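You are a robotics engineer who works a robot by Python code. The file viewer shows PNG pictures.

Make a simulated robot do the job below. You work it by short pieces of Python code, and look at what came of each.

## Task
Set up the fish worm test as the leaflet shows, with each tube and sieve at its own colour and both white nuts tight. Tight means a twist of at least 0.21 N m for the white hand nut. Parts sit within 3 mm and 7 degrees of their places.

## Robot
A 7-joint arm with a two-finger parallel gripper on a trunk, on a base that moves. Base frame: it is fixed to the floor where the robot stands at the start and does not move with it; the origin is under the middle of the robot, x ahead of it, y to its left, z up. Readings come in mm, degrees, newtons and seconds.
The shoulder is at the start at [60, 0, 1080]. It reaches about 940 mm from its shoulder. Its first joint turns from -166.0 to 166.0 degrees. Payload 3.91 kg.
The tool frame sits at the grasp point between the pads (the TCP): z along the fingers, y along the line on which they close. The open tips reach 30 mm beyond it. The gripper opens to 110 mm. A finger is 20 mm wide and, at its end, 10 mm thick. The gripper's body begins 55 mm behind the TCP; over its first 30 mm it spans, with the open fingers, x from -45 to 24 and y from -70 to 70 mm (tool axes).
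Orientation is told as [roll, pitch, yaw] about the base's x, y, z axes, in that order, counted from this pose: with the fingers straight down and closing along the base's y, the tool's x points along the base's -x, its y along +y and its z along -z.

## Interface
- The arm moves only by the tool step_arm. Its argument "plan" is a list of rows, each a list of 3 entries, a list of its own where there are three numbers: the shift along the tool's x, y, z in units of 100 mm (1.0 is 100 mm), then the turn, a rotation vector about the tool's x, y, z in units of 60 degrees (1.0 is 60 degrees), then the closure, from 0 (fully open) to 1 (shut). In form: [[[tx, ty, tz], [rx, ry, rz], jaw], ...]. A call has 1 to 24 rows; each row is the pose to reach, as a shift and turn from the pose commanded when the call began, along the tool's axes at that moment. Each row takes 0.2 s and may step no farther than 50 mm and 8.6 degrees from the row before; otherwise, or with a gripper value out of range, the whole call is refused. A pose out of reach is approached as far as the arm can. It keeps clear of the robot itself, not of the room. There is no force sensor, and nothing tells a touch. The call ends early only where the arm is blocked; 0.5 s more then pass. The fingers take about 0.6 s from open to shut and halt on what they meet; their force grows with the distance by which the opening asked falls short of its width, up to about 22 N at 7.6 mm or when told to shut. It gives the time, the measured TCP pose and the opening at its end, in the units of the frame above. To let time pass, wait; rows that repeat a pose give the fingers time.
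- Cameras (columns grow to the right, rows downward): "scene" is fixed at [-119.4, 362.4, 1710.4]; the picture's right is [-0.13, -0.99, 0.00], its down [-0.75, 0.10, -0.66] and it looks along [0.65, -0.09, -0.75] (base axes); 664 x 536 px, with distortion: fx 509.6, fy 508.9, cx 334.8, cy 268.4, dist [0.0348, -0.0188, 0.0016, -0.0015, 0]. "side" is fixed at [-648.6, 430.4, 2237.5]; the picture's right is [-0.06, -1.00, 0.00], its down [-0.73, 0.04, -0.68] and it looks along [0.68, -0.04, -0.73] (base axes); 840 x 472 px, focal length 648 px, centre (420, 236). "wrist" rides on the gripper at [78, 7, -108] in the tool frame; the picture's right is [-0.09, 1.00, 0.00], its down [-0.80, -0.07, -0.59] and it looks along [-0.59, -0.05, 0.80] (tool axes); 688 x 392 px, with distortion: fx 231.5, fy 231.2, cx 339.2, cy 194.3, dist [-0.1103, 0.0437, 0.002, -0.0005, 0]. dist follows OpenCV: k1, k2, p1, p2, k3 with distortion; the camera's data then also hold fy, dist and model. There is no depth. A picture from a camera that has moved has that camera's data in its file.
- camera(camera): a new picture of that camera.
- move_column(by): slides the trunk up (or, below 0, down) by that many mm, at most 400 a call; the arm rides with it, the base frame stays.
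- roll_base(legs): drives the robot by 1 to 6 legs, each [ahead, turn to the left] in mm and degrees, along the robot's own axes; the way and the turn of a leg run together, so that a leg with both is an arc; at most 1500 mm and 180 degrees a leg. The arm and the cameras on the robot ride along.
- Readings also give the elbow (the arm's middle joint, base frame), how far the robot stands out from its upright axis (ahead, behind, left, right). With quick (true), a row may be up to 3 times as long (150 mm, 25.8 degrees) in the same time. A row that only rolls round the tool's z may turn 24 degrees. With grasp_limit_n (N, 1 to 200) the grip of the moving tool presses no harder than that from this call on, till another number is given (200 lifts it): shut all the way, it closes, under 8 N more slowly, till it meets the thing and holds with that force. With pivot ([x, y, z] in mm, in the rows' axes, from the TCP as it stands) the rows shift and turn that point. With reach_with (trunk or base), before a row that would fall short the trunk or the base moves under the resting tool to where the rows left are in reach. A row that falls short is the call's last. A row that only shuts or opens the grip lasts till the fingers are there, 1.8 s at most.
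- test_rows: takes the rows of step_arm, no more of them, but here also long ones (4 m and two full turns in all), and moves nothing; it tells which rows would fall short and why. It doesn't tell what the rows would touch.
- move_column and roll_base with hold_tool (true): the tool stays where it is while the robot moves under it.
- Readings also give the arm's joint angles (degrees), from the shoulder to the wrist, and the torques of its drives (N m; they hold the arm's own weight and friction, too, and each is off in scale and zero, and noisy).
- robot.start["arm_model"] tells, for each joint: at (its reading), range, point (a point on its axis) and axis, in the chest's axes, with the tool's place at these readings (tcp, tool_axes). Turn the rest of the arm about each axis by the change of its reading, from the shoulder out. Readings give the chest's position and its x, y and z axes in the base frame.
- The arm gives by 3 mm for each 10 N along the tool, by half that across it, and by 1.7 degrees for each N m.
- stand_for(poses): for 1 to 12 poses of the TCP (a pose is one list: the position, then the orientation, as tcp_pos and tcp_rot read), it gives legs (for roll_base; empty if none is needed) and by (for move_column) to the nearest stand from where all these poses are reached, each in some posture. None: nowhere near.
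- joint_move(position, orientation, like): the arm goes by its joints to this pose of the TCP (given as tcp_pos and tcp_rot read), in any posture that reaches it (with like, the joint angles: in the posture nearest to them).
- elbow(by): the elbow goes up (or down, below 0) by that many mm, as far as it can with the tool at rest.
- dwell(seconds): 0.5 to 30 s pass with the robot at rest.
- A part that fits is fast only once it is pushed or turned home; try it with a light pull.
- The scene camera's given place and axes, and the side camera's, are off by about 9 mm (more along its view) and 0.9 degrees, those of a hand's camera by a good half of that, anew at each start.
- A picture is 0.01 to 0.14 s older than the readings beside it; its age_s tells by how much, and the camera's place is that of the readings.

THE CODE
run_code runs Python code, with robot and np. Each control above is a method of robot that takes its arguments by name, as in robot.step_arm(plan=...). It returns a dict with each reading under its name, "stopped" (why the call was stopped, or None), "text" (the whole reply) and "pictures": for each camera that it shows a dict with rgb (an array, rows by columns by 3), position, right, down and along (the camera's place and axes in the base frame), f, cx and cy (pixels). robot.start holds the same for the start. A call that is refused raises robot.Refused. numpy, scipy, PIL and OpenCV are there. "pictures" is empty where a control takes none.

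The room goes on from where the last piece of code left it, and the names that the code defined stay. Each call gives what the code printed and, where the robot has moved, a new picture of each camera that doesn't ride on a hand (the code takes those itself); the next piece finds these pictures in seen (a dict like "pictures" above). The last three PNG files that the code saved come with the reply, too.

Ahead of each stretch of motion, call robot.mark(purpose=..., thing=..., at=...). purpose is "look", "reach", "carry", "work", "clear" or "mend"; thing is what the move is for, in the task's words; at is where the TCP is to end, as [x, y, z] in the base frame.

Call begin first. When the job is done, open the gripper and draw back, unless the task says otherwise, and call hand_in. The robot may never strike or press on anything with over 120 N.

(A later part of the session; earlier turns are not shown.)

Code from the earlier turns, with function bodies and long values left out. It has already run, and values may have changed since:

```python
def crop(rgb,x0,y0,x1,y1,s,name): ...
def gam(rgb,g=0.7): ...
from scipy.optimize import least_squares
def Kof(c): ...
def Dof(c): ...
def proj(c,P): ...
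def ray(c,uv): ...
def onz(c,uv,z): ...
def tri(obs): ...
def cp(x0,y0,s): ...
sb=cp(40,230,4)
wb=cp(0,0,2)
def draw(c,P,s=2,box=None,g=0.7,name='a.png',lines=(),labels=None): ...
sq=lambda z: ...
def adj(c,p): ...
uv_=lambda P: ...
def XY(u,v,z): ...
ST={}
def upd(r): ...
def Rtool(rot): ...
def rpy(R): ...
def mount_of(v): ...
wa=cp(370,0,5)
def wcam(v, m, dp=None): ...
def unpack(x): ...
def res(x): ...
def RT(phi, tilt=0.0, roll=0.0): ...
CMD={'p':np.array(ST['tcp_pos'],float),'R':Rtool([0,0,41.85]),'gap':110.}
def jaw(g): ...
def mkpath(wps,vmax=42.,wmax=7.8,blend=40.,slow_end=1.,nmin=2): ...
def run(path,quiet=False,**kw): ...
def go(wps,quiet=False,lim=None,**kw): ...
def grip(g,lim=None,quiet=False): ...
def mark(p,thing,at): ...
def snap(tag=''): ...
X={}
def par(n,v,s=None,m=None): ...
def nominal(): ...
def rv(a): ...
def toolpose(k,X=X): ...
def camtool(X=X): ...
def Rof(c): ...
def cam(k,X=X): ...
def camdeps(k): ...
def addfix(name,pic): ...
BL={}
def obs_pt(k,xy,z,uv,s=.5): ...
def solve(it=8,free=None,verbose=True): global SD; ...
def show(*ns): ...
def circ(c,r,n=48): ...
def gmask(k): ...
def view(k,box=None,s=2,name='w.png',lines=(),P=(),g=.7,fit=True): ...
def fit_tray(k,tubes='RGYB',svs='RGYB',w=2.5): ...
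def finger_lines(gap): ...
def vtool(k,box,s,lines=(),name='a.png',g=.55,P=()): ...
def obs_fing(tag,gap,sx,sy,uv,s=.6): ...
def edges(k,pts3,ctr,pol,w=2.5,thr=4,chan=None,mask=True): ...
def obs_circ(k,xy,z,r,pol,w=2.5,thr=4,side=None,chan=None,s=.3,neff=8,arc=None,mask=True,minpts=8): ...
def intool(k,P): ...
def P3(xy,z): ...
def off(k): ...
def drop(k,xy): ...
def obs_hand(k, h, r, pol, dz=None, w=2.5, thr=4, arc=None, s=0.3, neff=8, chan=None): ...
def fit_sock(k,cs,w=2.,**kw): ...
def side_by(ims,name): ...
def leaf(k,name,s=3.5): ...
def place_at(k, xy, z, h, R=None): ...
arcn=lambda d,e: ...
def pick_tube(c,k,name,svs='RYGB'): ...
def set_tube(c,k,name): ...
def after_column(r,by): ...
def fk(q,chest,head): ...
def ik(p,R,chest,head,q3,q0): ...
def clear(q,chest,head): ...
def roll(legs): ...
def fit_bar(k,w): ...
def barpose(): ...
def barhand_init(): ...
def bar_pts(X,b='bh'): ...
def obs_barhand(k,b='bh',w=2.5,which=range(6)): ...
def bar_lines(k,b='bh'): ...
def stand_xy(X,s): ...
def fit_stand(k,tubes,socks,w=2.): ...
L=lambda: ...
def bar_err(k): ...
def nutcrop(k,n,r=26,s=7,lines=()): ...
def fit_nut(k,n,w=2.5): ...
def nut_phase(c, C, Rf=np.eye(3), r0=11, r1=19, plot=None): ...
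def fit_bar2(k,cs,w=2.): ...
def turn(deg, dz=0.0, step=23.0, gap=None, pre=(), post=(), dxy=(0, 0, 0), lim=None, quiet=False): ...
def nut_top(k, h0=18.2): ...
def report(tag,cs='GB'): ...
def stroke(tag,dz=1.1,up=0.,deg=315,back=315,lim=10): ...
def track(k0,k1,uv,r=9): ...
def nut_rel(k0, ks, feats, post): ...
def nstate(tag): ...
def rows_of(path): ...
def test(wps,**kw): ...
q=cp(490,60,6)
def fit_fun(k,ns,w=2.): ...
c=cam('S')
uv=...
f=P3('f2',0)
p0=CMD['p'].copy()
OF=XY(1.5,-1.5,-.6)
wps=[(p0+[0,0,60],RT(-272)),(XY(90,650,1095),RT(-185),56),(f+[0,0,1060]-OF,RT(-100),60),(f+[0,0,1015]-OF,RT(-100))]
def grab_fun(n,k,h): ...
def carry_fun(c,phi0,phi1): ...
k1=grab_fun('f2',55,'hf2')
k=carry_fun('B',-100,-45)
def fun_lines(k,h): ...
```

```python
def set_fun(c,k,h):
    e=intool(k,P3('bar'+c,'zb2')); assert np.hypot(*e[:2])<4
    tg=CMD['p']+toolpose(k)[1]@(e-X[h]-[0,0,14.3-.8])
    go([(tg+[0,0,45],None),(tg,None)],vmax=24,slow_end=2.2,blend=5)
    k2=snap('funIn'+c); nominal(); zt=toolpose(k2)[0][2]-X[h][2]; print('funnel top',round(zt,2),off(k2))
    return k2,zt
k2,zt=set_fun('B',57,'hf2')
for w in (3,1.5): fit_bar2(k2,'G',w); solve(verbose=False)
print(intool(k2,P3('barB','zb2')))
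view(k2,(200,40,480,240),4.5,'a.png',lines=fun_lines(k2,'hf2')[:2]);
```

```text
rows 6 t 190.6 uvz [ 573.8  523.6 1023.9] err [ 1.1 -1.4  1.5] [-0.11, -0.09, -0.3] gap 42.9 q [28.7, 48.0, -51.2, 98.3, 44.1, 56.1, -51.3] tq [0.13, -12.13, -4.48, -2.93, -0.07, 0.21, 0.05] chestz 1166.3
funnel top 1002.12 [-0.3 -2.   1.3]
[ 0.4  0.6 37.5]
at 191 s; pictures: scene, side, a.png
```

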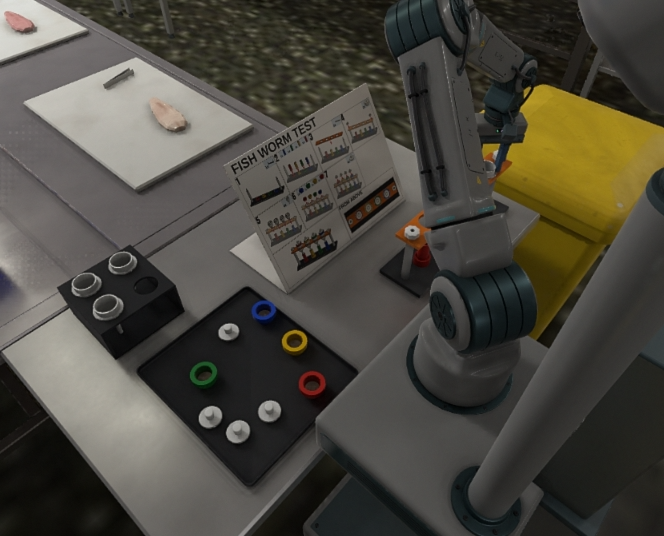

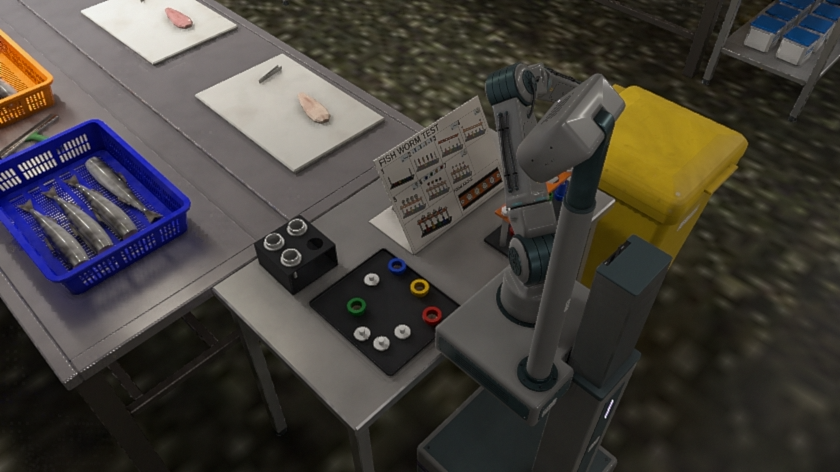

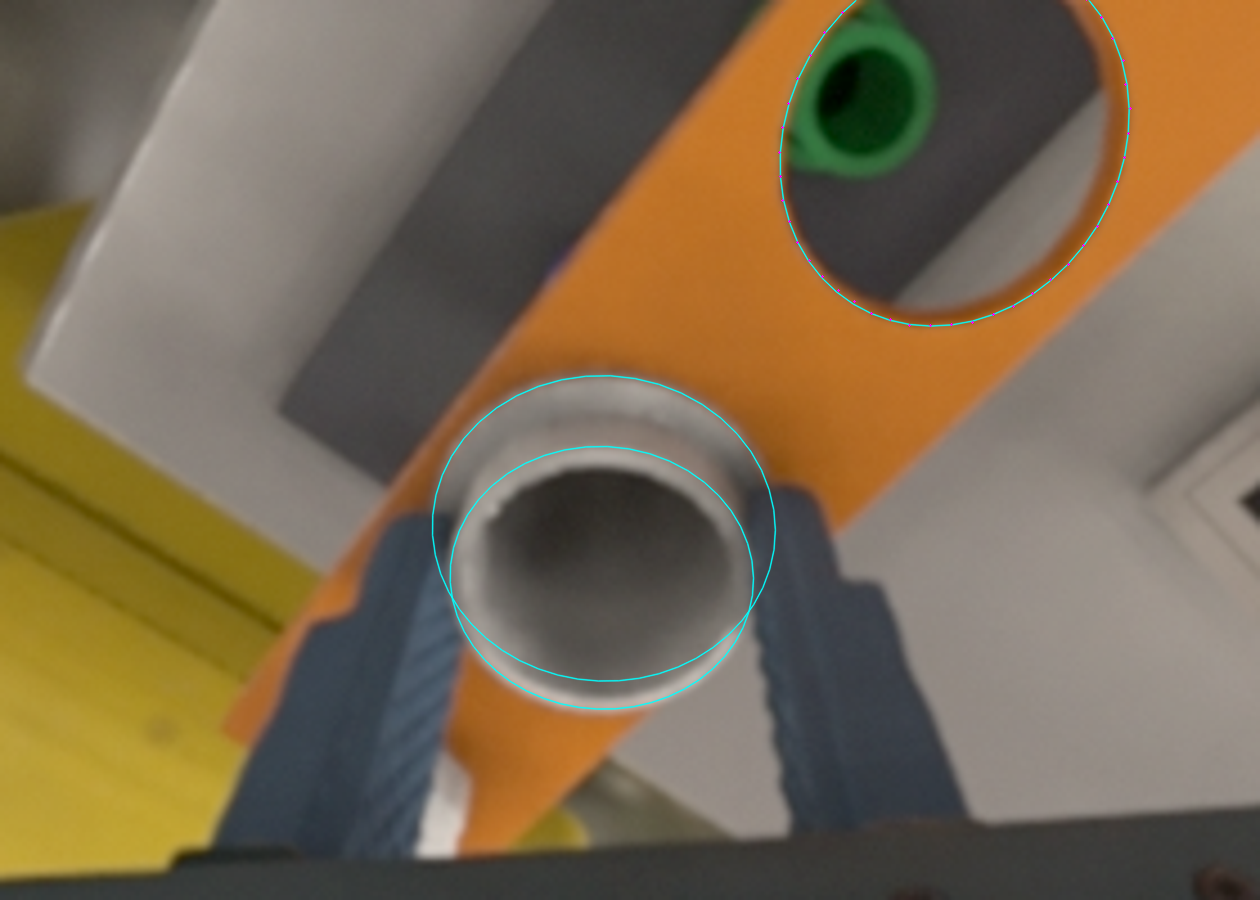

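```python
def release(name,g,up=1.):
    mark('clear',name,CMD['p']+[0,0,55])
    run([(CMD['p']+[0,0,up],CMD['R'],g),(CMD['p']+[0,0,up],CMD['R'],g)],quiet=True)
def to_fun(n,phi0,phi1,rest):
    f=P3(n,0); p0=CMD['p'].copy(); mark('reach','funnel',f+[0,0,972])
    wps=[(np.r_[p0[:2],1085],None),(XY(100,640,1085),RT((phi0+phi1)/2)),(f+[0,0,1060]-OF,RT(phi1),60),(f+[0,0,1012]-OF,None)]
    test(wps); go(wps,blend=35,vmax=46)
    k=snap('above'+n); nominal()
    for w in (3,1.5): fit_fun(k,rest,w); solve(free=['v%d'%k]+rest,verbose=False)
    print(k,intool(k,P3(n,'zf'))); return k
release('funnel',58)
k=to_fun('f3',-45,-10,['f1','f3','f4'])
view(k,None,2,'a.png')
k1=grab_fun('f3',k,'hf3')
k=carry_fun('G',-10,-45)
for w in (3,1.5): fit_bar2(k,'RY',w); solve(free=['v%d'%k],verbose=False)
print(k,intool(k,P3('barG','zb2')),intool(k,P3('inG','zin')),off(k))
view(k,None,2,'w.png',lines=fun_lines(k,'hf3')+[circ(P3('barG','zb2'),23),circ(P3('inG','zin'),9.5)]);
```

```text
rows 22 t 196.3 uvz [-199.1  848.4 1009.5] err [ 0.5 -3.1 -3.1] [-0.34, -0.21, -0.1] gap 59.8 q [-50.7, 59.7, -44.6, 70.4, 41.4, 65.9, 14.5] tq [0.04, -16.71, -4.98, -3.57, 0.07, 0.03, -0.03] chestz 1164.1
59 [-1.   0.3 58.2]
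rows 1 t 198.1 uvz [-200.   850.4  974.3] err [-0.5 -2.1 -0.4] [-0.34, -0.21, -0.1] gap 42.2 q [-50.4, 62.9, -43.9, 70.6, 43.5, 63.1, 13.6] tq [-0.14, -16.81, -5.0, -3.16, 0.04, 0.04, -0.01] chestz 1163.4
  hf3 [-0.47, -0.01, 22.02] sd [0.25, 0.12, 0.4]
rows 22 t 203.1 uvz [ 500.1  523.4 1106.2] err [ 0.8 -0.9 -2.4] [-0.21, -0.09, 0.2] gap 42.2 q [14.4, 33.5, -59.6, 108.7, 34.2, 57.7, -44.2] tq [-0.15, -10.37, -4.53, -3.96, -0.04, 0.13, 0.07] chestz 1165.3
61 [ -0.4  -0.3 121.2] [ -0.7  -0.1 182.6] [-0.8 -1.3 -1.5]
at 203 s; pictures: scene, side, a.png, w.png
```

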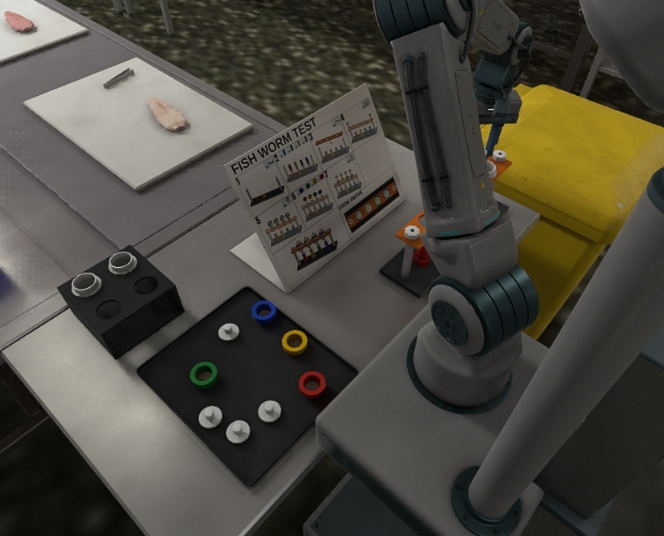

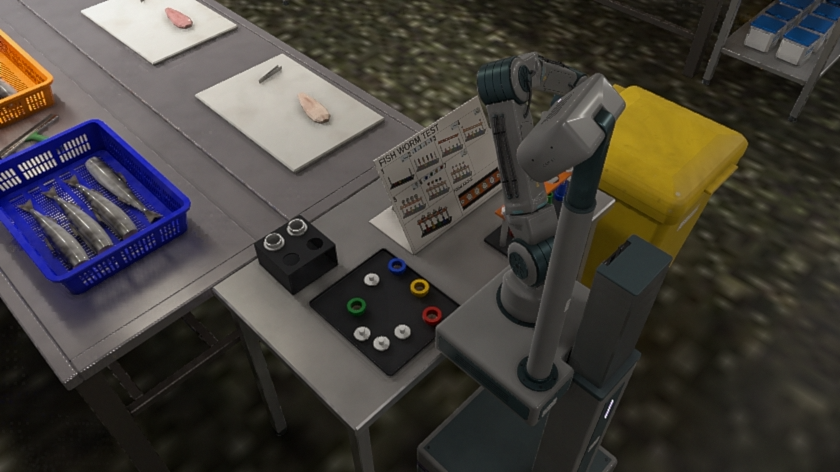

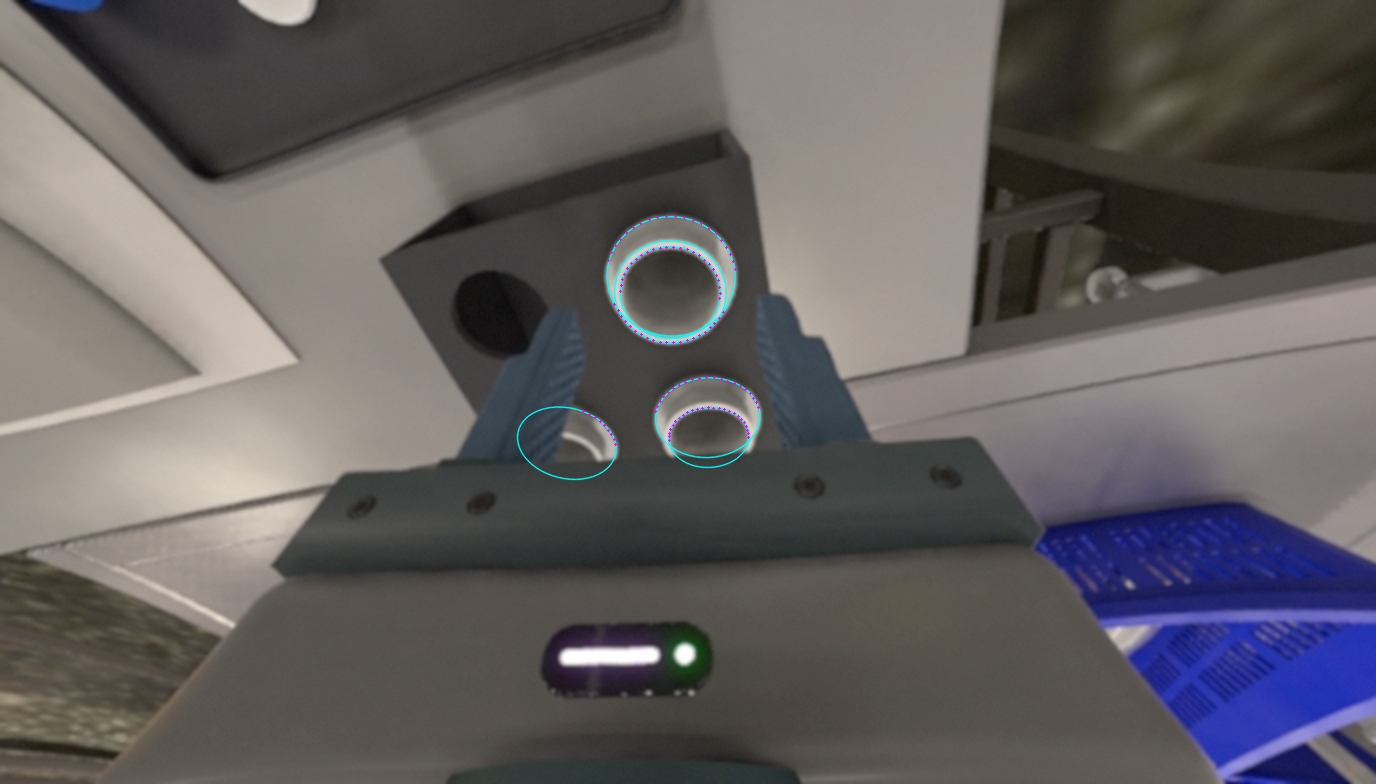

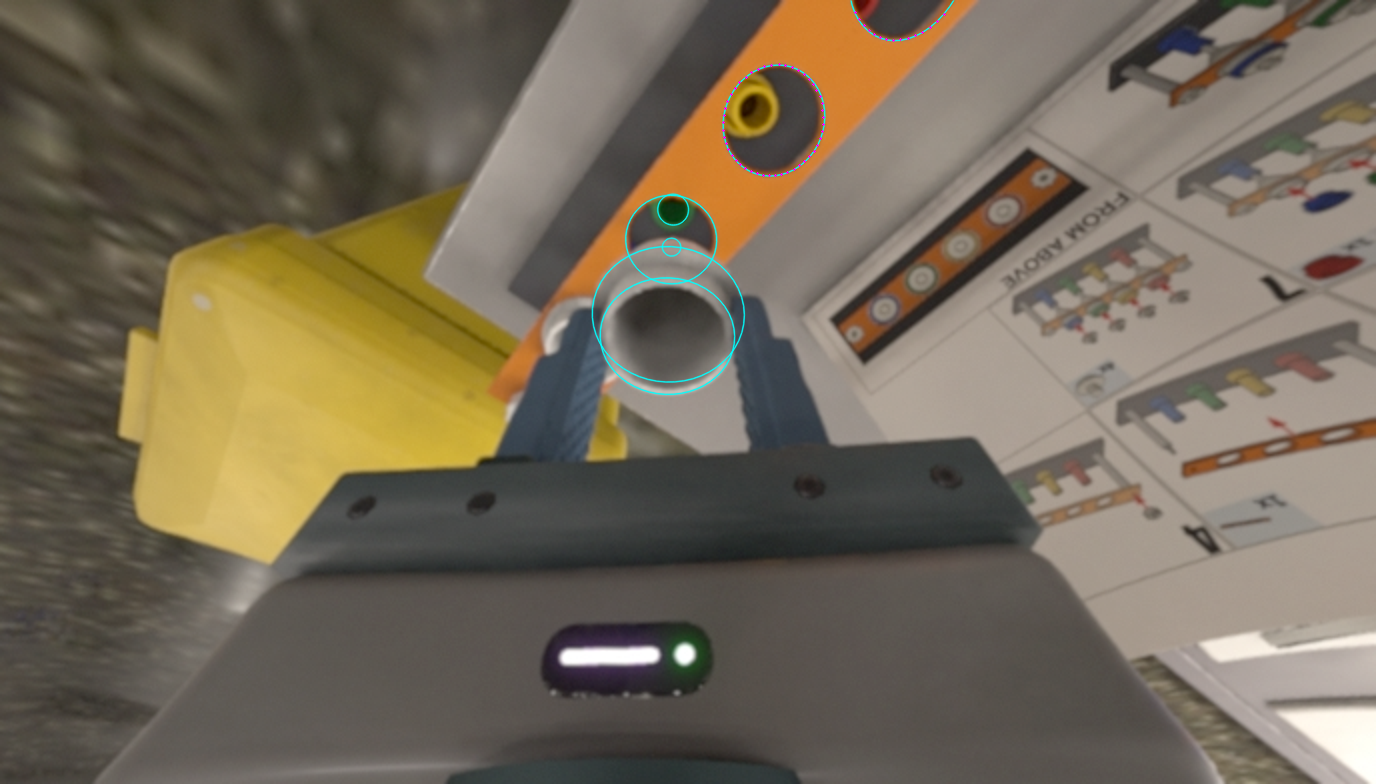

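```python
def grab_fun(n,k,h):
    e=intool(k,P3(n,'zf')); assert np.hypot(*e[:2])<5
    tg=CMD['p']+toolpose(k)[1]@(e-[0,0,19.6])
    mark('reach','funnel',tg)
    go([(tg,None,56)],vmax=24,quiet=True); grip(37.5)
    k=snap('grip'+n); nominal(); par(h,[0,0,20.3],[50,.2,50]); BL[h+'z']=([h,'zf','v%d'%k],lambda X,k=k:(toolpose(k,X)[0][2]-X[h][2]-X['zf'])/.2)
    for w in (3,1.5):
        obs_hand(k,h,'rfi',1,w=w,arc=lambda d:d[:,0]>-.1); obs_hand(k,h,'rfo',-1,w=w,arc=lambda d:d[:,0]<-.5); solve(free=[h,'v%d'%k],verbose=False)
    show(h); assert 41<ST['finger_gap']<45.5
    return k
k2,zt=set_fun('G',61,'hf3'); assert zt<1004
view(k2,(200,40,480,240),3,'b.png',lines=fun_lines(k2,'hf3')[:2]);
release('funnel',58)
k=to_fun('f1',-45,-10,['f1','f4'])
k1=grab_fun('f1',k,'hf1')
k=carry_fun('Y',-10,-45)
for w in (3,1.5): fit_bar2(k,'R',w); solve(free=['v%d'%k],verbose=False)
print(k,intool(k,P3('barY','zb2')),intool(k,P3('inY','zin')),off(k))
view(k,None,2,'w.png',lines=fun_lines(k,'hf1')+[circ(P3('barY','zb2'),23),circ(P3('inY','zin'),9.5)]);
```

```text
rows 6 t 204.6 uvz [ 501.8  522.3 1024. ] err [ 1.9 -1.7  1.1] [-0.31, -0.08, 0.2] gap 42.0 q [20.8, 39.9, -50.8, 112.4, 41.9, 48.0, -49.9] tq [0.27, -9.64, -3.55, -2.31, 0.02, 0.22, 0.0] chestz 1165.4
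funnel top 1002.25 [-0.9 -2.3  1.3]
rows 20 t 210.0 uvz [-120.1  926.3 1011.7] err [-0.1 -2.  -0.9] [-0.19, 0.12, -0.1] gap 59.2 q [-36.0, 64.6, -41.1, 56.2, 38.9, 71.2, 11.0] tq [-0.19, -17.93, -4.31, -3.82, 0.06, 0.04, 0.03] chestz 1165.4
63 [-1.3 -0.2 58.8]
rows 1 t 212.1 uvz [-118.5  928.7  972.6] err [ 1.  -0.7 -0.8] [-0.22, -0.02, 0.0] gap 42.6 q [-36.0, 68.1, -41.5, 56.1, 41.3, 68.5, 10.0] tq [-0.06, -18.39, -4.47, -3.96, 0.12, 0.05, 0.04] chestz 1165.2
  hf1 [0.67, -0.03, 20.37] sd [0.24, 0.12, 0.4]
rows 21 t 216.9 uvz [ 430.3  522.6 1108.5] err [ 2.8 -1.3 -0.1] [-0.1, 0.01, -0.1] gap 42.6 q [1.9, 25.0, -63.4, 119.8, 28.5, 52.1, -36.2] tq [-0.48, -8.13, -3.92, -4.24, -0.05, 0.16, 0.09] chestz 1165.1
65 [  0.1  -0.4 122.2] [  0.2  -0.8 183.6] [ 0.  -1.6 -0.5]
at 217 s; pictures: scene, side, b.png, w.png
```

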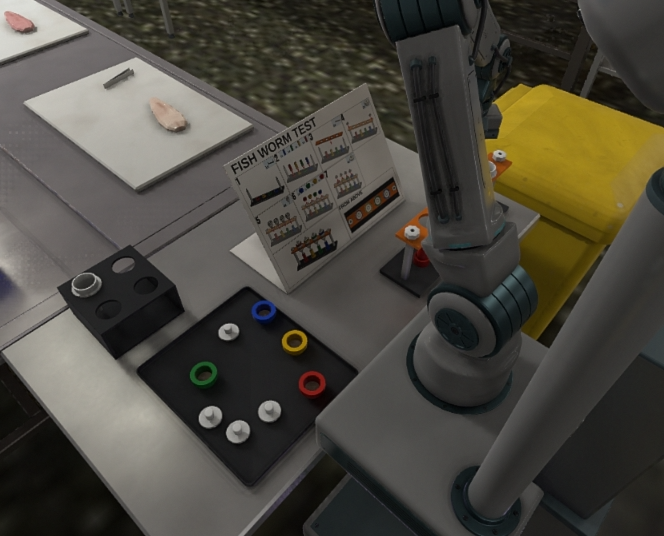

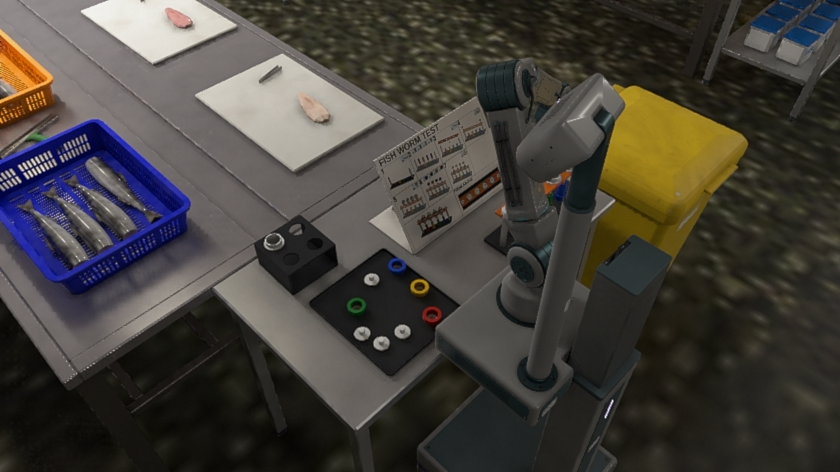

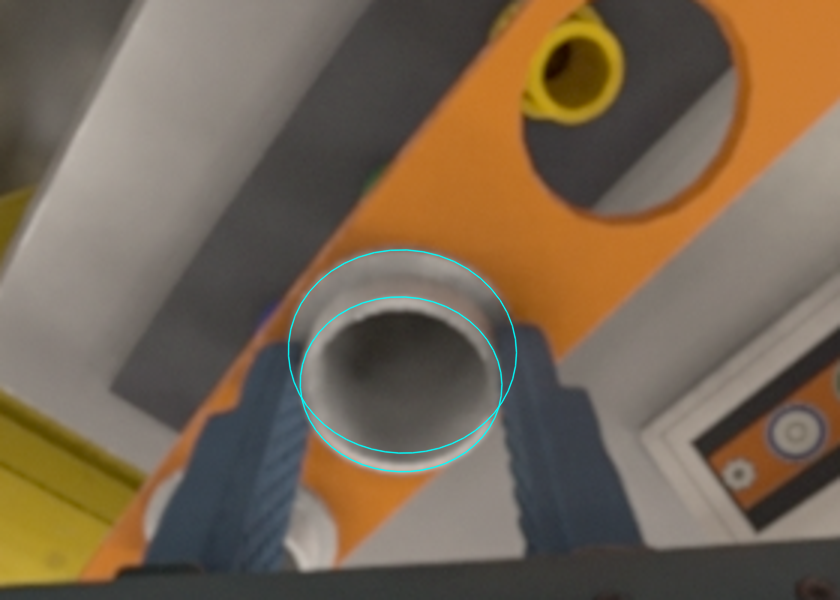

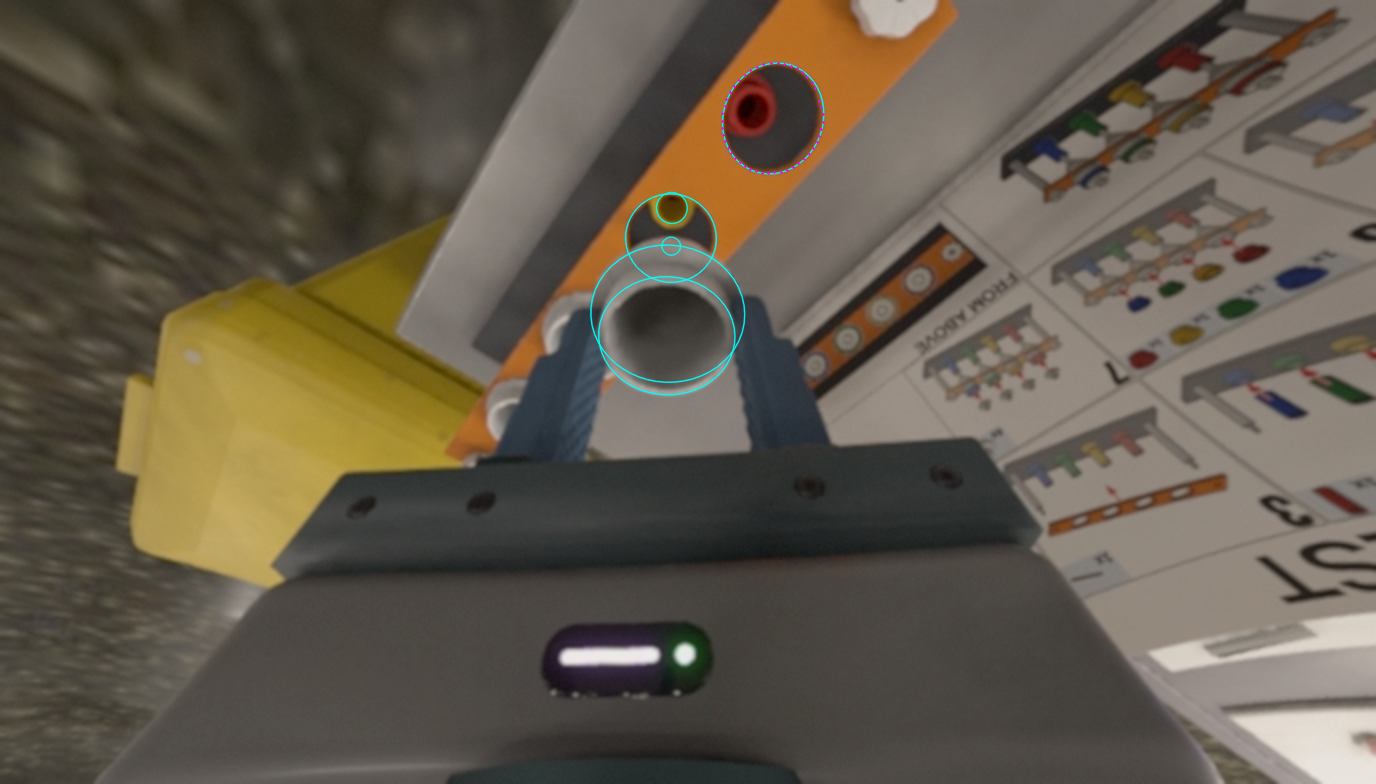

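```python
k2,zt=set_fun('Y',65,'hf1'); assert zt<1004
view(k2,(200,40,480,240),3,'b.png',lines=fun_lines(k2,'hf1')[:2]);
release('funnel',58)
k=to_fun('f4',-45,-10,['f4'])
k1=grab_fun('f4',k,'hf4')
k=carry_fun('R',-10,-15)
for c in 'RYGB': par('F'+c,X['bar'+c])
par('zF',1002.2); par('zFl',987.8)
def fit_F(k,cs,w=2.):
    for c in cs:
        n='F'+c; obs_circ(k,n,'zF','rfi',1,w,side='near'); obs_circ(k,n,'zF','rfo',-1,w,side='far',chan=[0,0,1])
par('nutL',X['post1top'],.3); par('znL',1004.)
for w in (3,1.5):
    fit_F(k,'YGB',w); obs_circ(k,'nutL','znL','rnh',1,w,neff=4); obs_circ(k,'barR','zb2','rbig',1,w,chan=[1,0,-1],arc=lambda d,e:d@toolpose(k)[1][:,0]>.1); solve()
show('FY','FG','FB','zF','znL')
print(k,intool(k,P3('barR','zb2')),intool(k,P3('inR','zin')),off(k))
view(k,None,2,'w.png',lines=fun_lines(k,'hf4')+[circ(P3('inR','zin'),9.5)]);
```

```text
rows 6 t 218.4 uvz [ 429.2  522.  1023.3] err [ 1. -2.  3.] [-0.01, -0.1, -0.1] gap 42.6 q [11.8, 33.3, -52.1, 123.8, 40.6, 41.8, -46.1] tq [-0.07, -7.33, -2.94, -2.13, 0.02, 0.09, 0.17] chestz 1165.5
funnel top 1003.02 [-0.4 -1.7  3.1]
rows 20 t 223.8 uvz [-196.4  928.4 1010.7] err [ 1.3 -1.5 -1.9] [-0.17, -0.1, -0.1] gap 59.8 q [-36.8, 70.1, -38.7, 41.4, 37.0, 76.8, 22.1] tq [-0.18, -18.85, -3.78, -3.69, 0.03, -0.02, -0.02] chestz 1165.6
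67 [-0.6  0.2 58.5]
rows 1 t 225.6 uvz [-196.7  928.2  971.9] err [ 0.9 -2.2 -1.8] [-0.09, -0.05, -0.1] gap 42.8 q [-36.7, 72.6, -37.5, 42.3, 37.2, 73.2, 21.7] tq [0.4, -17.92, -3.76, -3.97, -0.08, 0.36, 0.07] chestz 1165.6
  hf4 [0.11, 0.01, 19.87] sd [0.25, 0.12, 0.4]
rows 20 t 230.1 uvz [ 355.6  522.4 1108.9] err [ 0.3 -1.   0.3] [0.0, 0.0, 0.2] gap 42.8 q [-68.1, -16.5, -108.1, 129.7, -21.6, 47.1, -10.6] tq [0.35, 5.35, 1.25, -3.97, 0.1, 0.03, -0.03] chestz 1165.9
cost 745.2 step 0.013 mount [-1.44, 3.14, -0.22, 0.07, 0.04, -0.37] [0.16, 0.1, 0.58, 0.03, 0.04, 0.03]
cost 744.6 step 0.016 mount [-1.45, 3.14, -0.22, 0.07, 0.04, -0.37] [0.16, 0.1, 0.58, 0.03, 0.04, 0.03]
  FY [674.4, 27.52] uv [428.08, 521.84] sd [0.58, 0.36]
  FG [723.02, -25.87] uv [500.29, 522.63] sd [0.8, 0.49]
  FB [773.01, -79.81] uv [573.82, 524.07] sd [1.02, 0.71]
  zF [1003.06] sd [1.25]
  znL [1004.57] sd [1.39]
69 [  0.4  -1.2 122.5] [  0.5  -2.7 184. ] [-0.4 -1.2  0. ]
at 230 s; pictures: scene, side, b.png, w.png
```

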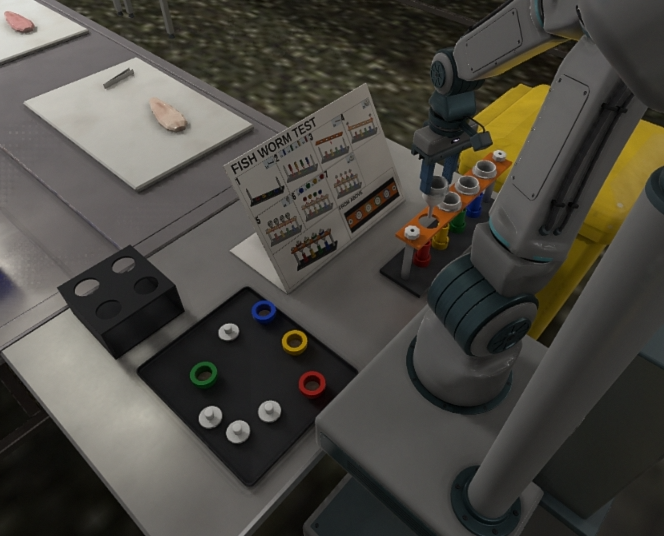

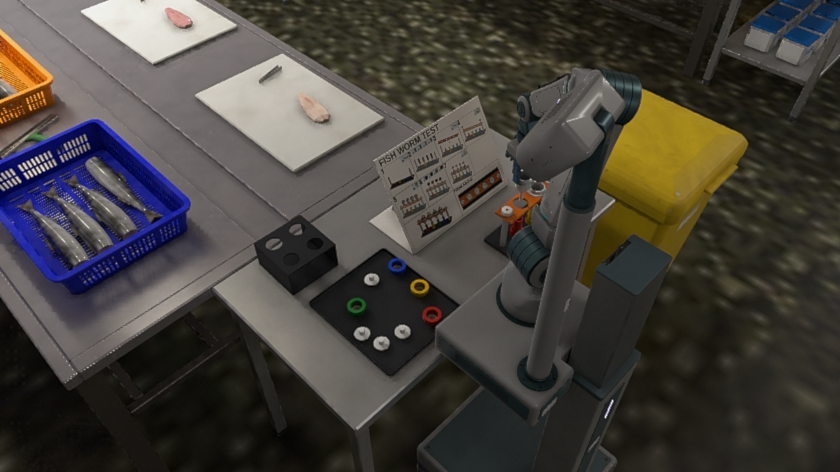

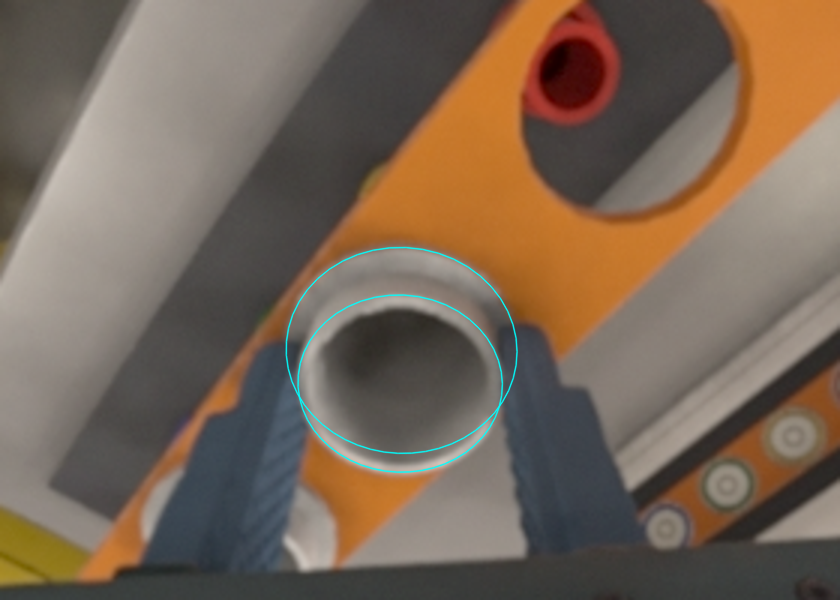

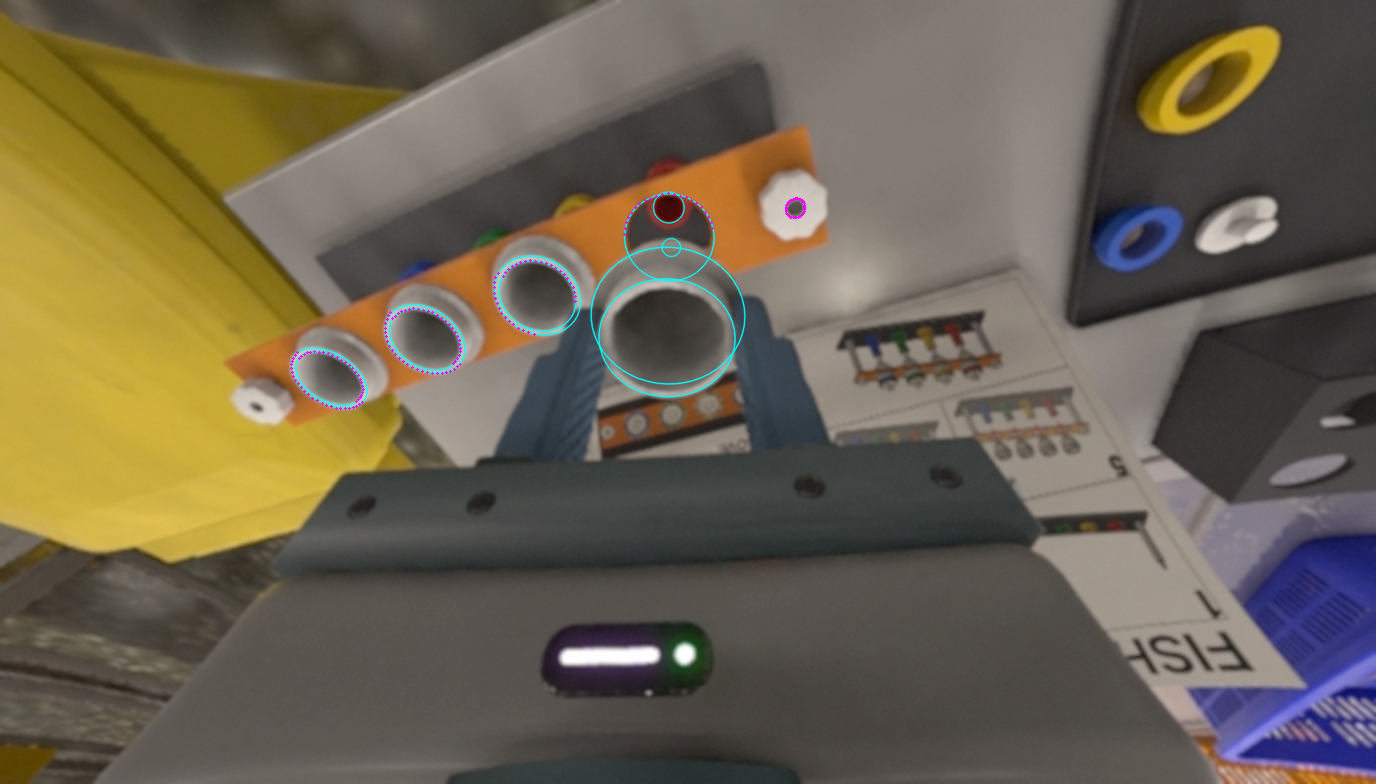

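```python
k2,zt=set_fun('R',69,'hf4'); assert zt<1004.5
release('funnel',57)
k=snap('funFree'); nominal()
for w in (3,1.5):
    fit_F(k,'RYGB',w); obs_circ(k,'nutL','znL','rnh',1,w,neff=4); solve()
show('FR','FY','FG','FB','zF','znL'); print(ST['joint angles'],uv_(np.array(ST['elbow'])))
view(k,None,2,'w.png');
view(43,(0,0,180,270),5,'a.png',fit=False);
view(55,(30,80,270,250),5,'b.png',fit=False);
```

```text
rows 6 t 231.6 uvz [ 357.8  521.2 1023.7] err [ 1.5 -1.7  4.1] [0.0, 0.0, 0.2] gap 42.8 q [-84.6, -27.5, -124.9, 134.1, -39.7, 36.2, 5.3] tq [-0.05, 5.72, 0.45, -1.89, -0.12, -0.14, 0.1] chestz 1165.6
funnel top 1003.3 [-0.8 -2.   3.7]
cost 758.5 step 0.017 mount [-1.45, 3.1, -0.25, 0.07, 0.04, -0.37] [0.16, 0.1, 0.58, 0.03, 0.04, 0.03]
cost 756.4 step 0.014 mount [-1.45, 3.11, -0.25, 0.07, 0.04, -0.37] [0.16, 0.1, 0.58, 0.03, 0.04, 0.03]
  FR [626.77, 80.29] uv [357.0, 521.38] sd [0.32, 0.32]
  FY [674.43, 27.31] uv [428.26, 521.72] sd [0.4, 0.29]
  FG [723.12, -26.11] uv [500.53, 522.54] sd [0.52, 0.37]
  FB [773.08, -80.04] uv [574.04, 523.97] sd [0.67, 0.5]
  zF [1003.04] sd [0.84]
  znL [1004.28] sd [0.98]
[-85.1, -27.8, -125.5, 134.3, -40.3, 35.8, 5.8] [ 299.3  300.6 1490.7]
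at 232 s; pictures: scene, side, w.png, a.png, b.png
```

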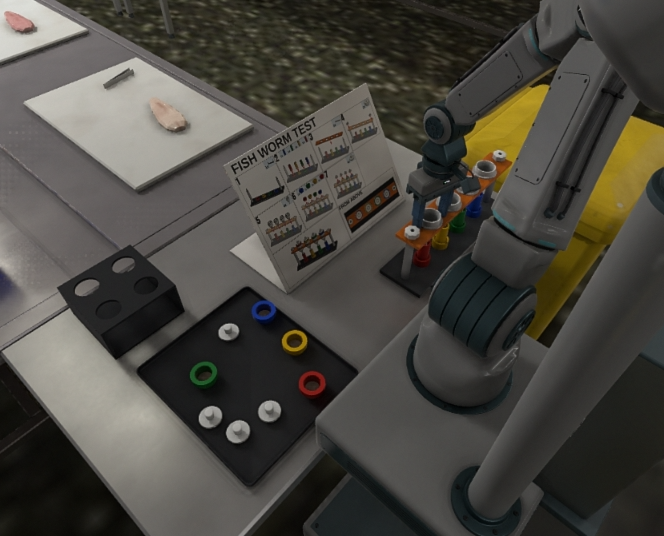

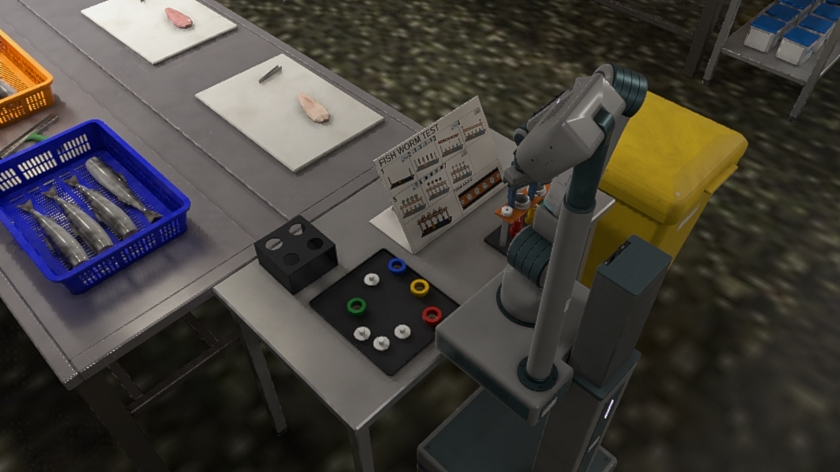

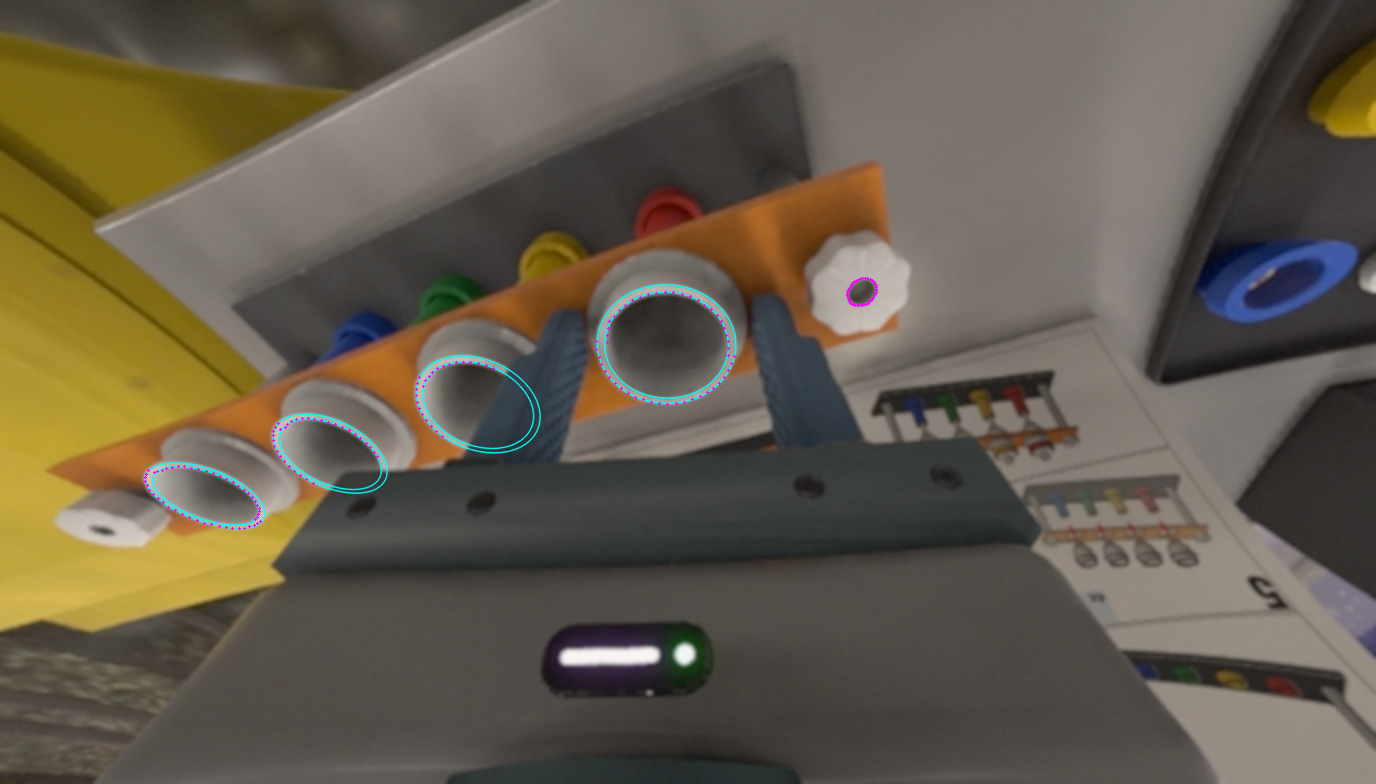

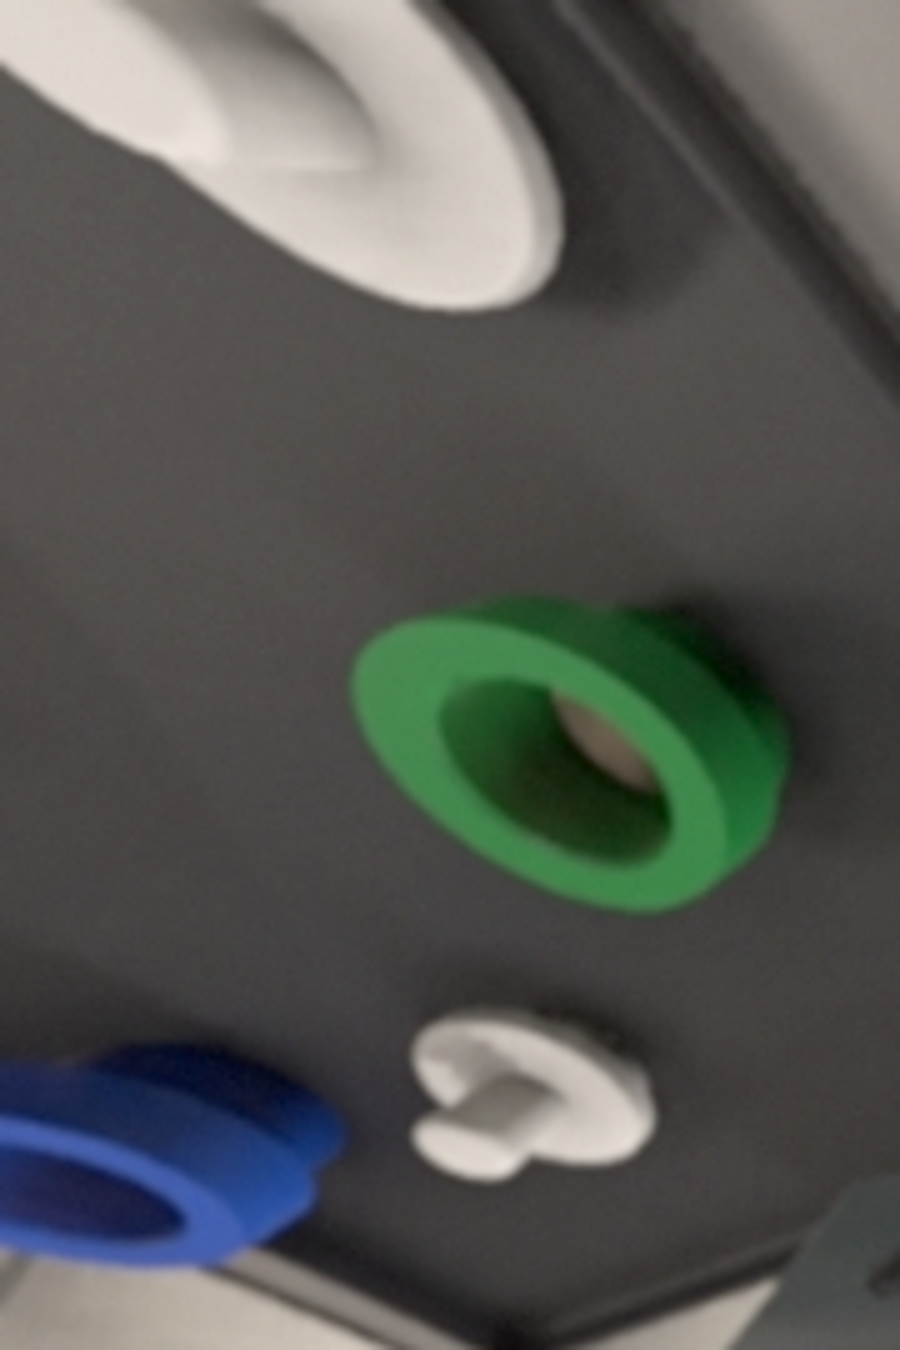

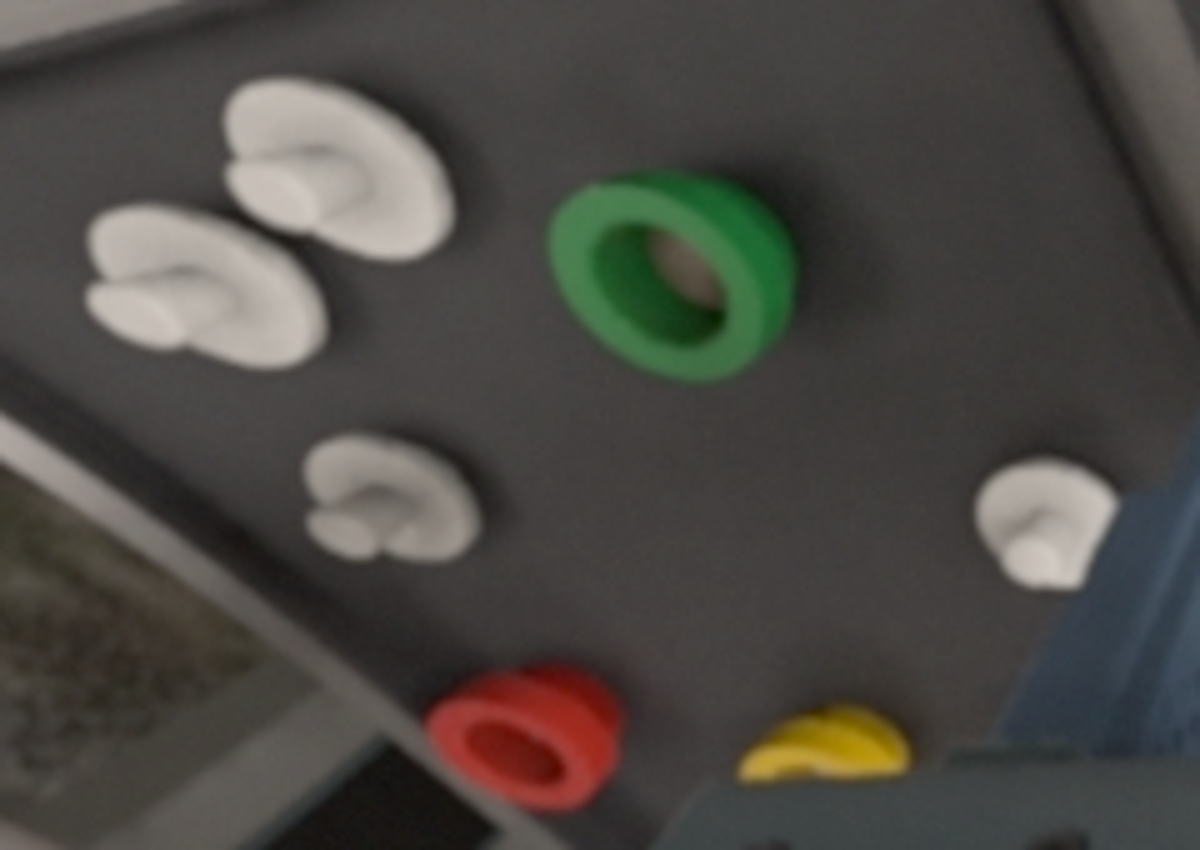

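```python
par('zsvm',868.); par('zsvb',852.); par('rsvb',18.); par('zlt2',878.); par('rk',7.); par('zld',862.); par('rld',20.)
def nearside(k,n,thr=.3):
    d=(cam(k)['position']-P3(n,0))[:2]; d/=np.linalg.norm(d); return lambda dd,e:dd[:,:2]@d>thr
def farside(k,n,thr=.0):
    d=(cam(k)['position']-P3(n,0))[:2]; d/=np.linalg.norm(d); return lambda dd,e:dd[:,:2]@d<-thr
# lids: start values from earlier picks
for n in ('lid1','lid2','lid3','lid4'):
    for kk in ('S','D',1,2): drop(kk,n)
for k,n,uv in [(7,'lid2',wb(787,85)),(7,'lid3',wb(939,113)),(7,'lid4',wb(946,248)),(7,'lid1',wb(672,447)),(11,'lid1',wb(536,123)),(2,'lid1',wb(638,369)),(2,'lid4',wb(966,178)),(1,'lid1',wa(423,619)),(1,'lid4',wa(1110,110))]+[(55,n,cp(30,80,5)(*uv)) for n,uv in (('lid4',(277,193)),('lid3',(137,316)),('lid2',(345,533)),('lid1',(1032,561)))]:
    obs_pt(k,n,'zlt2',uv,.8)
solve(verbose=False); show('lid1','lid2','lid3','lid4','zlt2')
def fit_lid(k,ns,w=2.):
    for n in ns: obs_circ(k,n,'zld','rld',-1,w,arc=farside(k,n,-.2))
for w in (4,2.5,1.5):
    fit_lid(7,['lid2','lid3','lid4'],w); fit_lid(11,['lid1'],w); fit_lid(2,['lid4'],w); fit_lid(55,['lid2','lid3','lid4'],w); fit_lid(3,[],w); fit_lid(12,['lid1'],w); fit_lid(8,['lid2','lid3','lid4'],w)
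    solve(verbose=False)
show('lid1','lid2','lid3','lid4','zlt2','zld','rld','svR','svY','svG','svB','zsv','rsvo','rsvi')
def svl(c): return [circ(P3('sv'+c,z),r) for z,r in ((X['zsv'][0],23.5),(868,23.5),(852,18))]
def lidl(n): return [circ(P3(n,z),r) for z,r in ((X['zlt2'][0],7),(X['zld'][0],7),(X['zld'][0],X['rld'][0]),(852,15))]
view(43,(0,100,180,270),7,'a.png',fit=False,lines=svl('G')+svl('B')+lidl('lid1'));
view(55,(30,80,270,250),5,'b.png',fit=False,lines=svl('G')+svl('R')+sum([lidl(n) for n in ('lid1','lid2','lid3','lid4')],[]));
view(69,(530,80,660,150),9,'c.png',fit=False,lines=svl('B')+lidl('lid1'));
```

```text
lid1 [479.64, 502.72] uv [-56.28, 692.55] sd [0.49, 0.45]
  lid2 [302.59, 425.45] uv [-116.37, 508.95] sd [0.53, 0.61]
  lid3 [270.97, 479.71] uv [-177.92, 521.43] sd [0.53, 0.66]
  lid4 [302.56, 528.7] uv [-193.47, 577.61] sd [0.42, 0.55]
  zlt2 [877.26] sd [0.83]
  lid1 [479.84, 502.76] uv [-56.18, 692.72] sd [0.25, 0.2]
  lid2 [302.33, 425.38] uv [-116.48, 508.71] sd [0.24, 0.24]
  lid3 [270.22, 479.74] uv [-178.44, 520.89] sd [0.26, 0.28]
  lid4 [302.53, 528.47] uv [-193.33, 577.43] sd [0.23, 0.29]
  zlt2 [877.69] sd [0.76]
  zld [862.67] sd [0.7]
  rld [19.7] sd [0.08]
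  svR [340.62, 346.71] uv [-32.28, 484.97] sd [0.23, 0.24]
  svY [434.75, 373.38] uv [10.43, 572.99] sd [0.2, 0.2]
  svG [381.53, 542.62] uv [-151.34, 645.83] sd [0.17, 0.2]
  svB [514.76, 431.67] uv [20.14, 671.5] sd [0.23, 0.18]
  zsv [878.28] sd [0.64]
  rsvo [23.81] sd [0.05]
  rsvi [16.23] sd [0.05]
at 232 s; pictures: a.png, b.png, c.png
```

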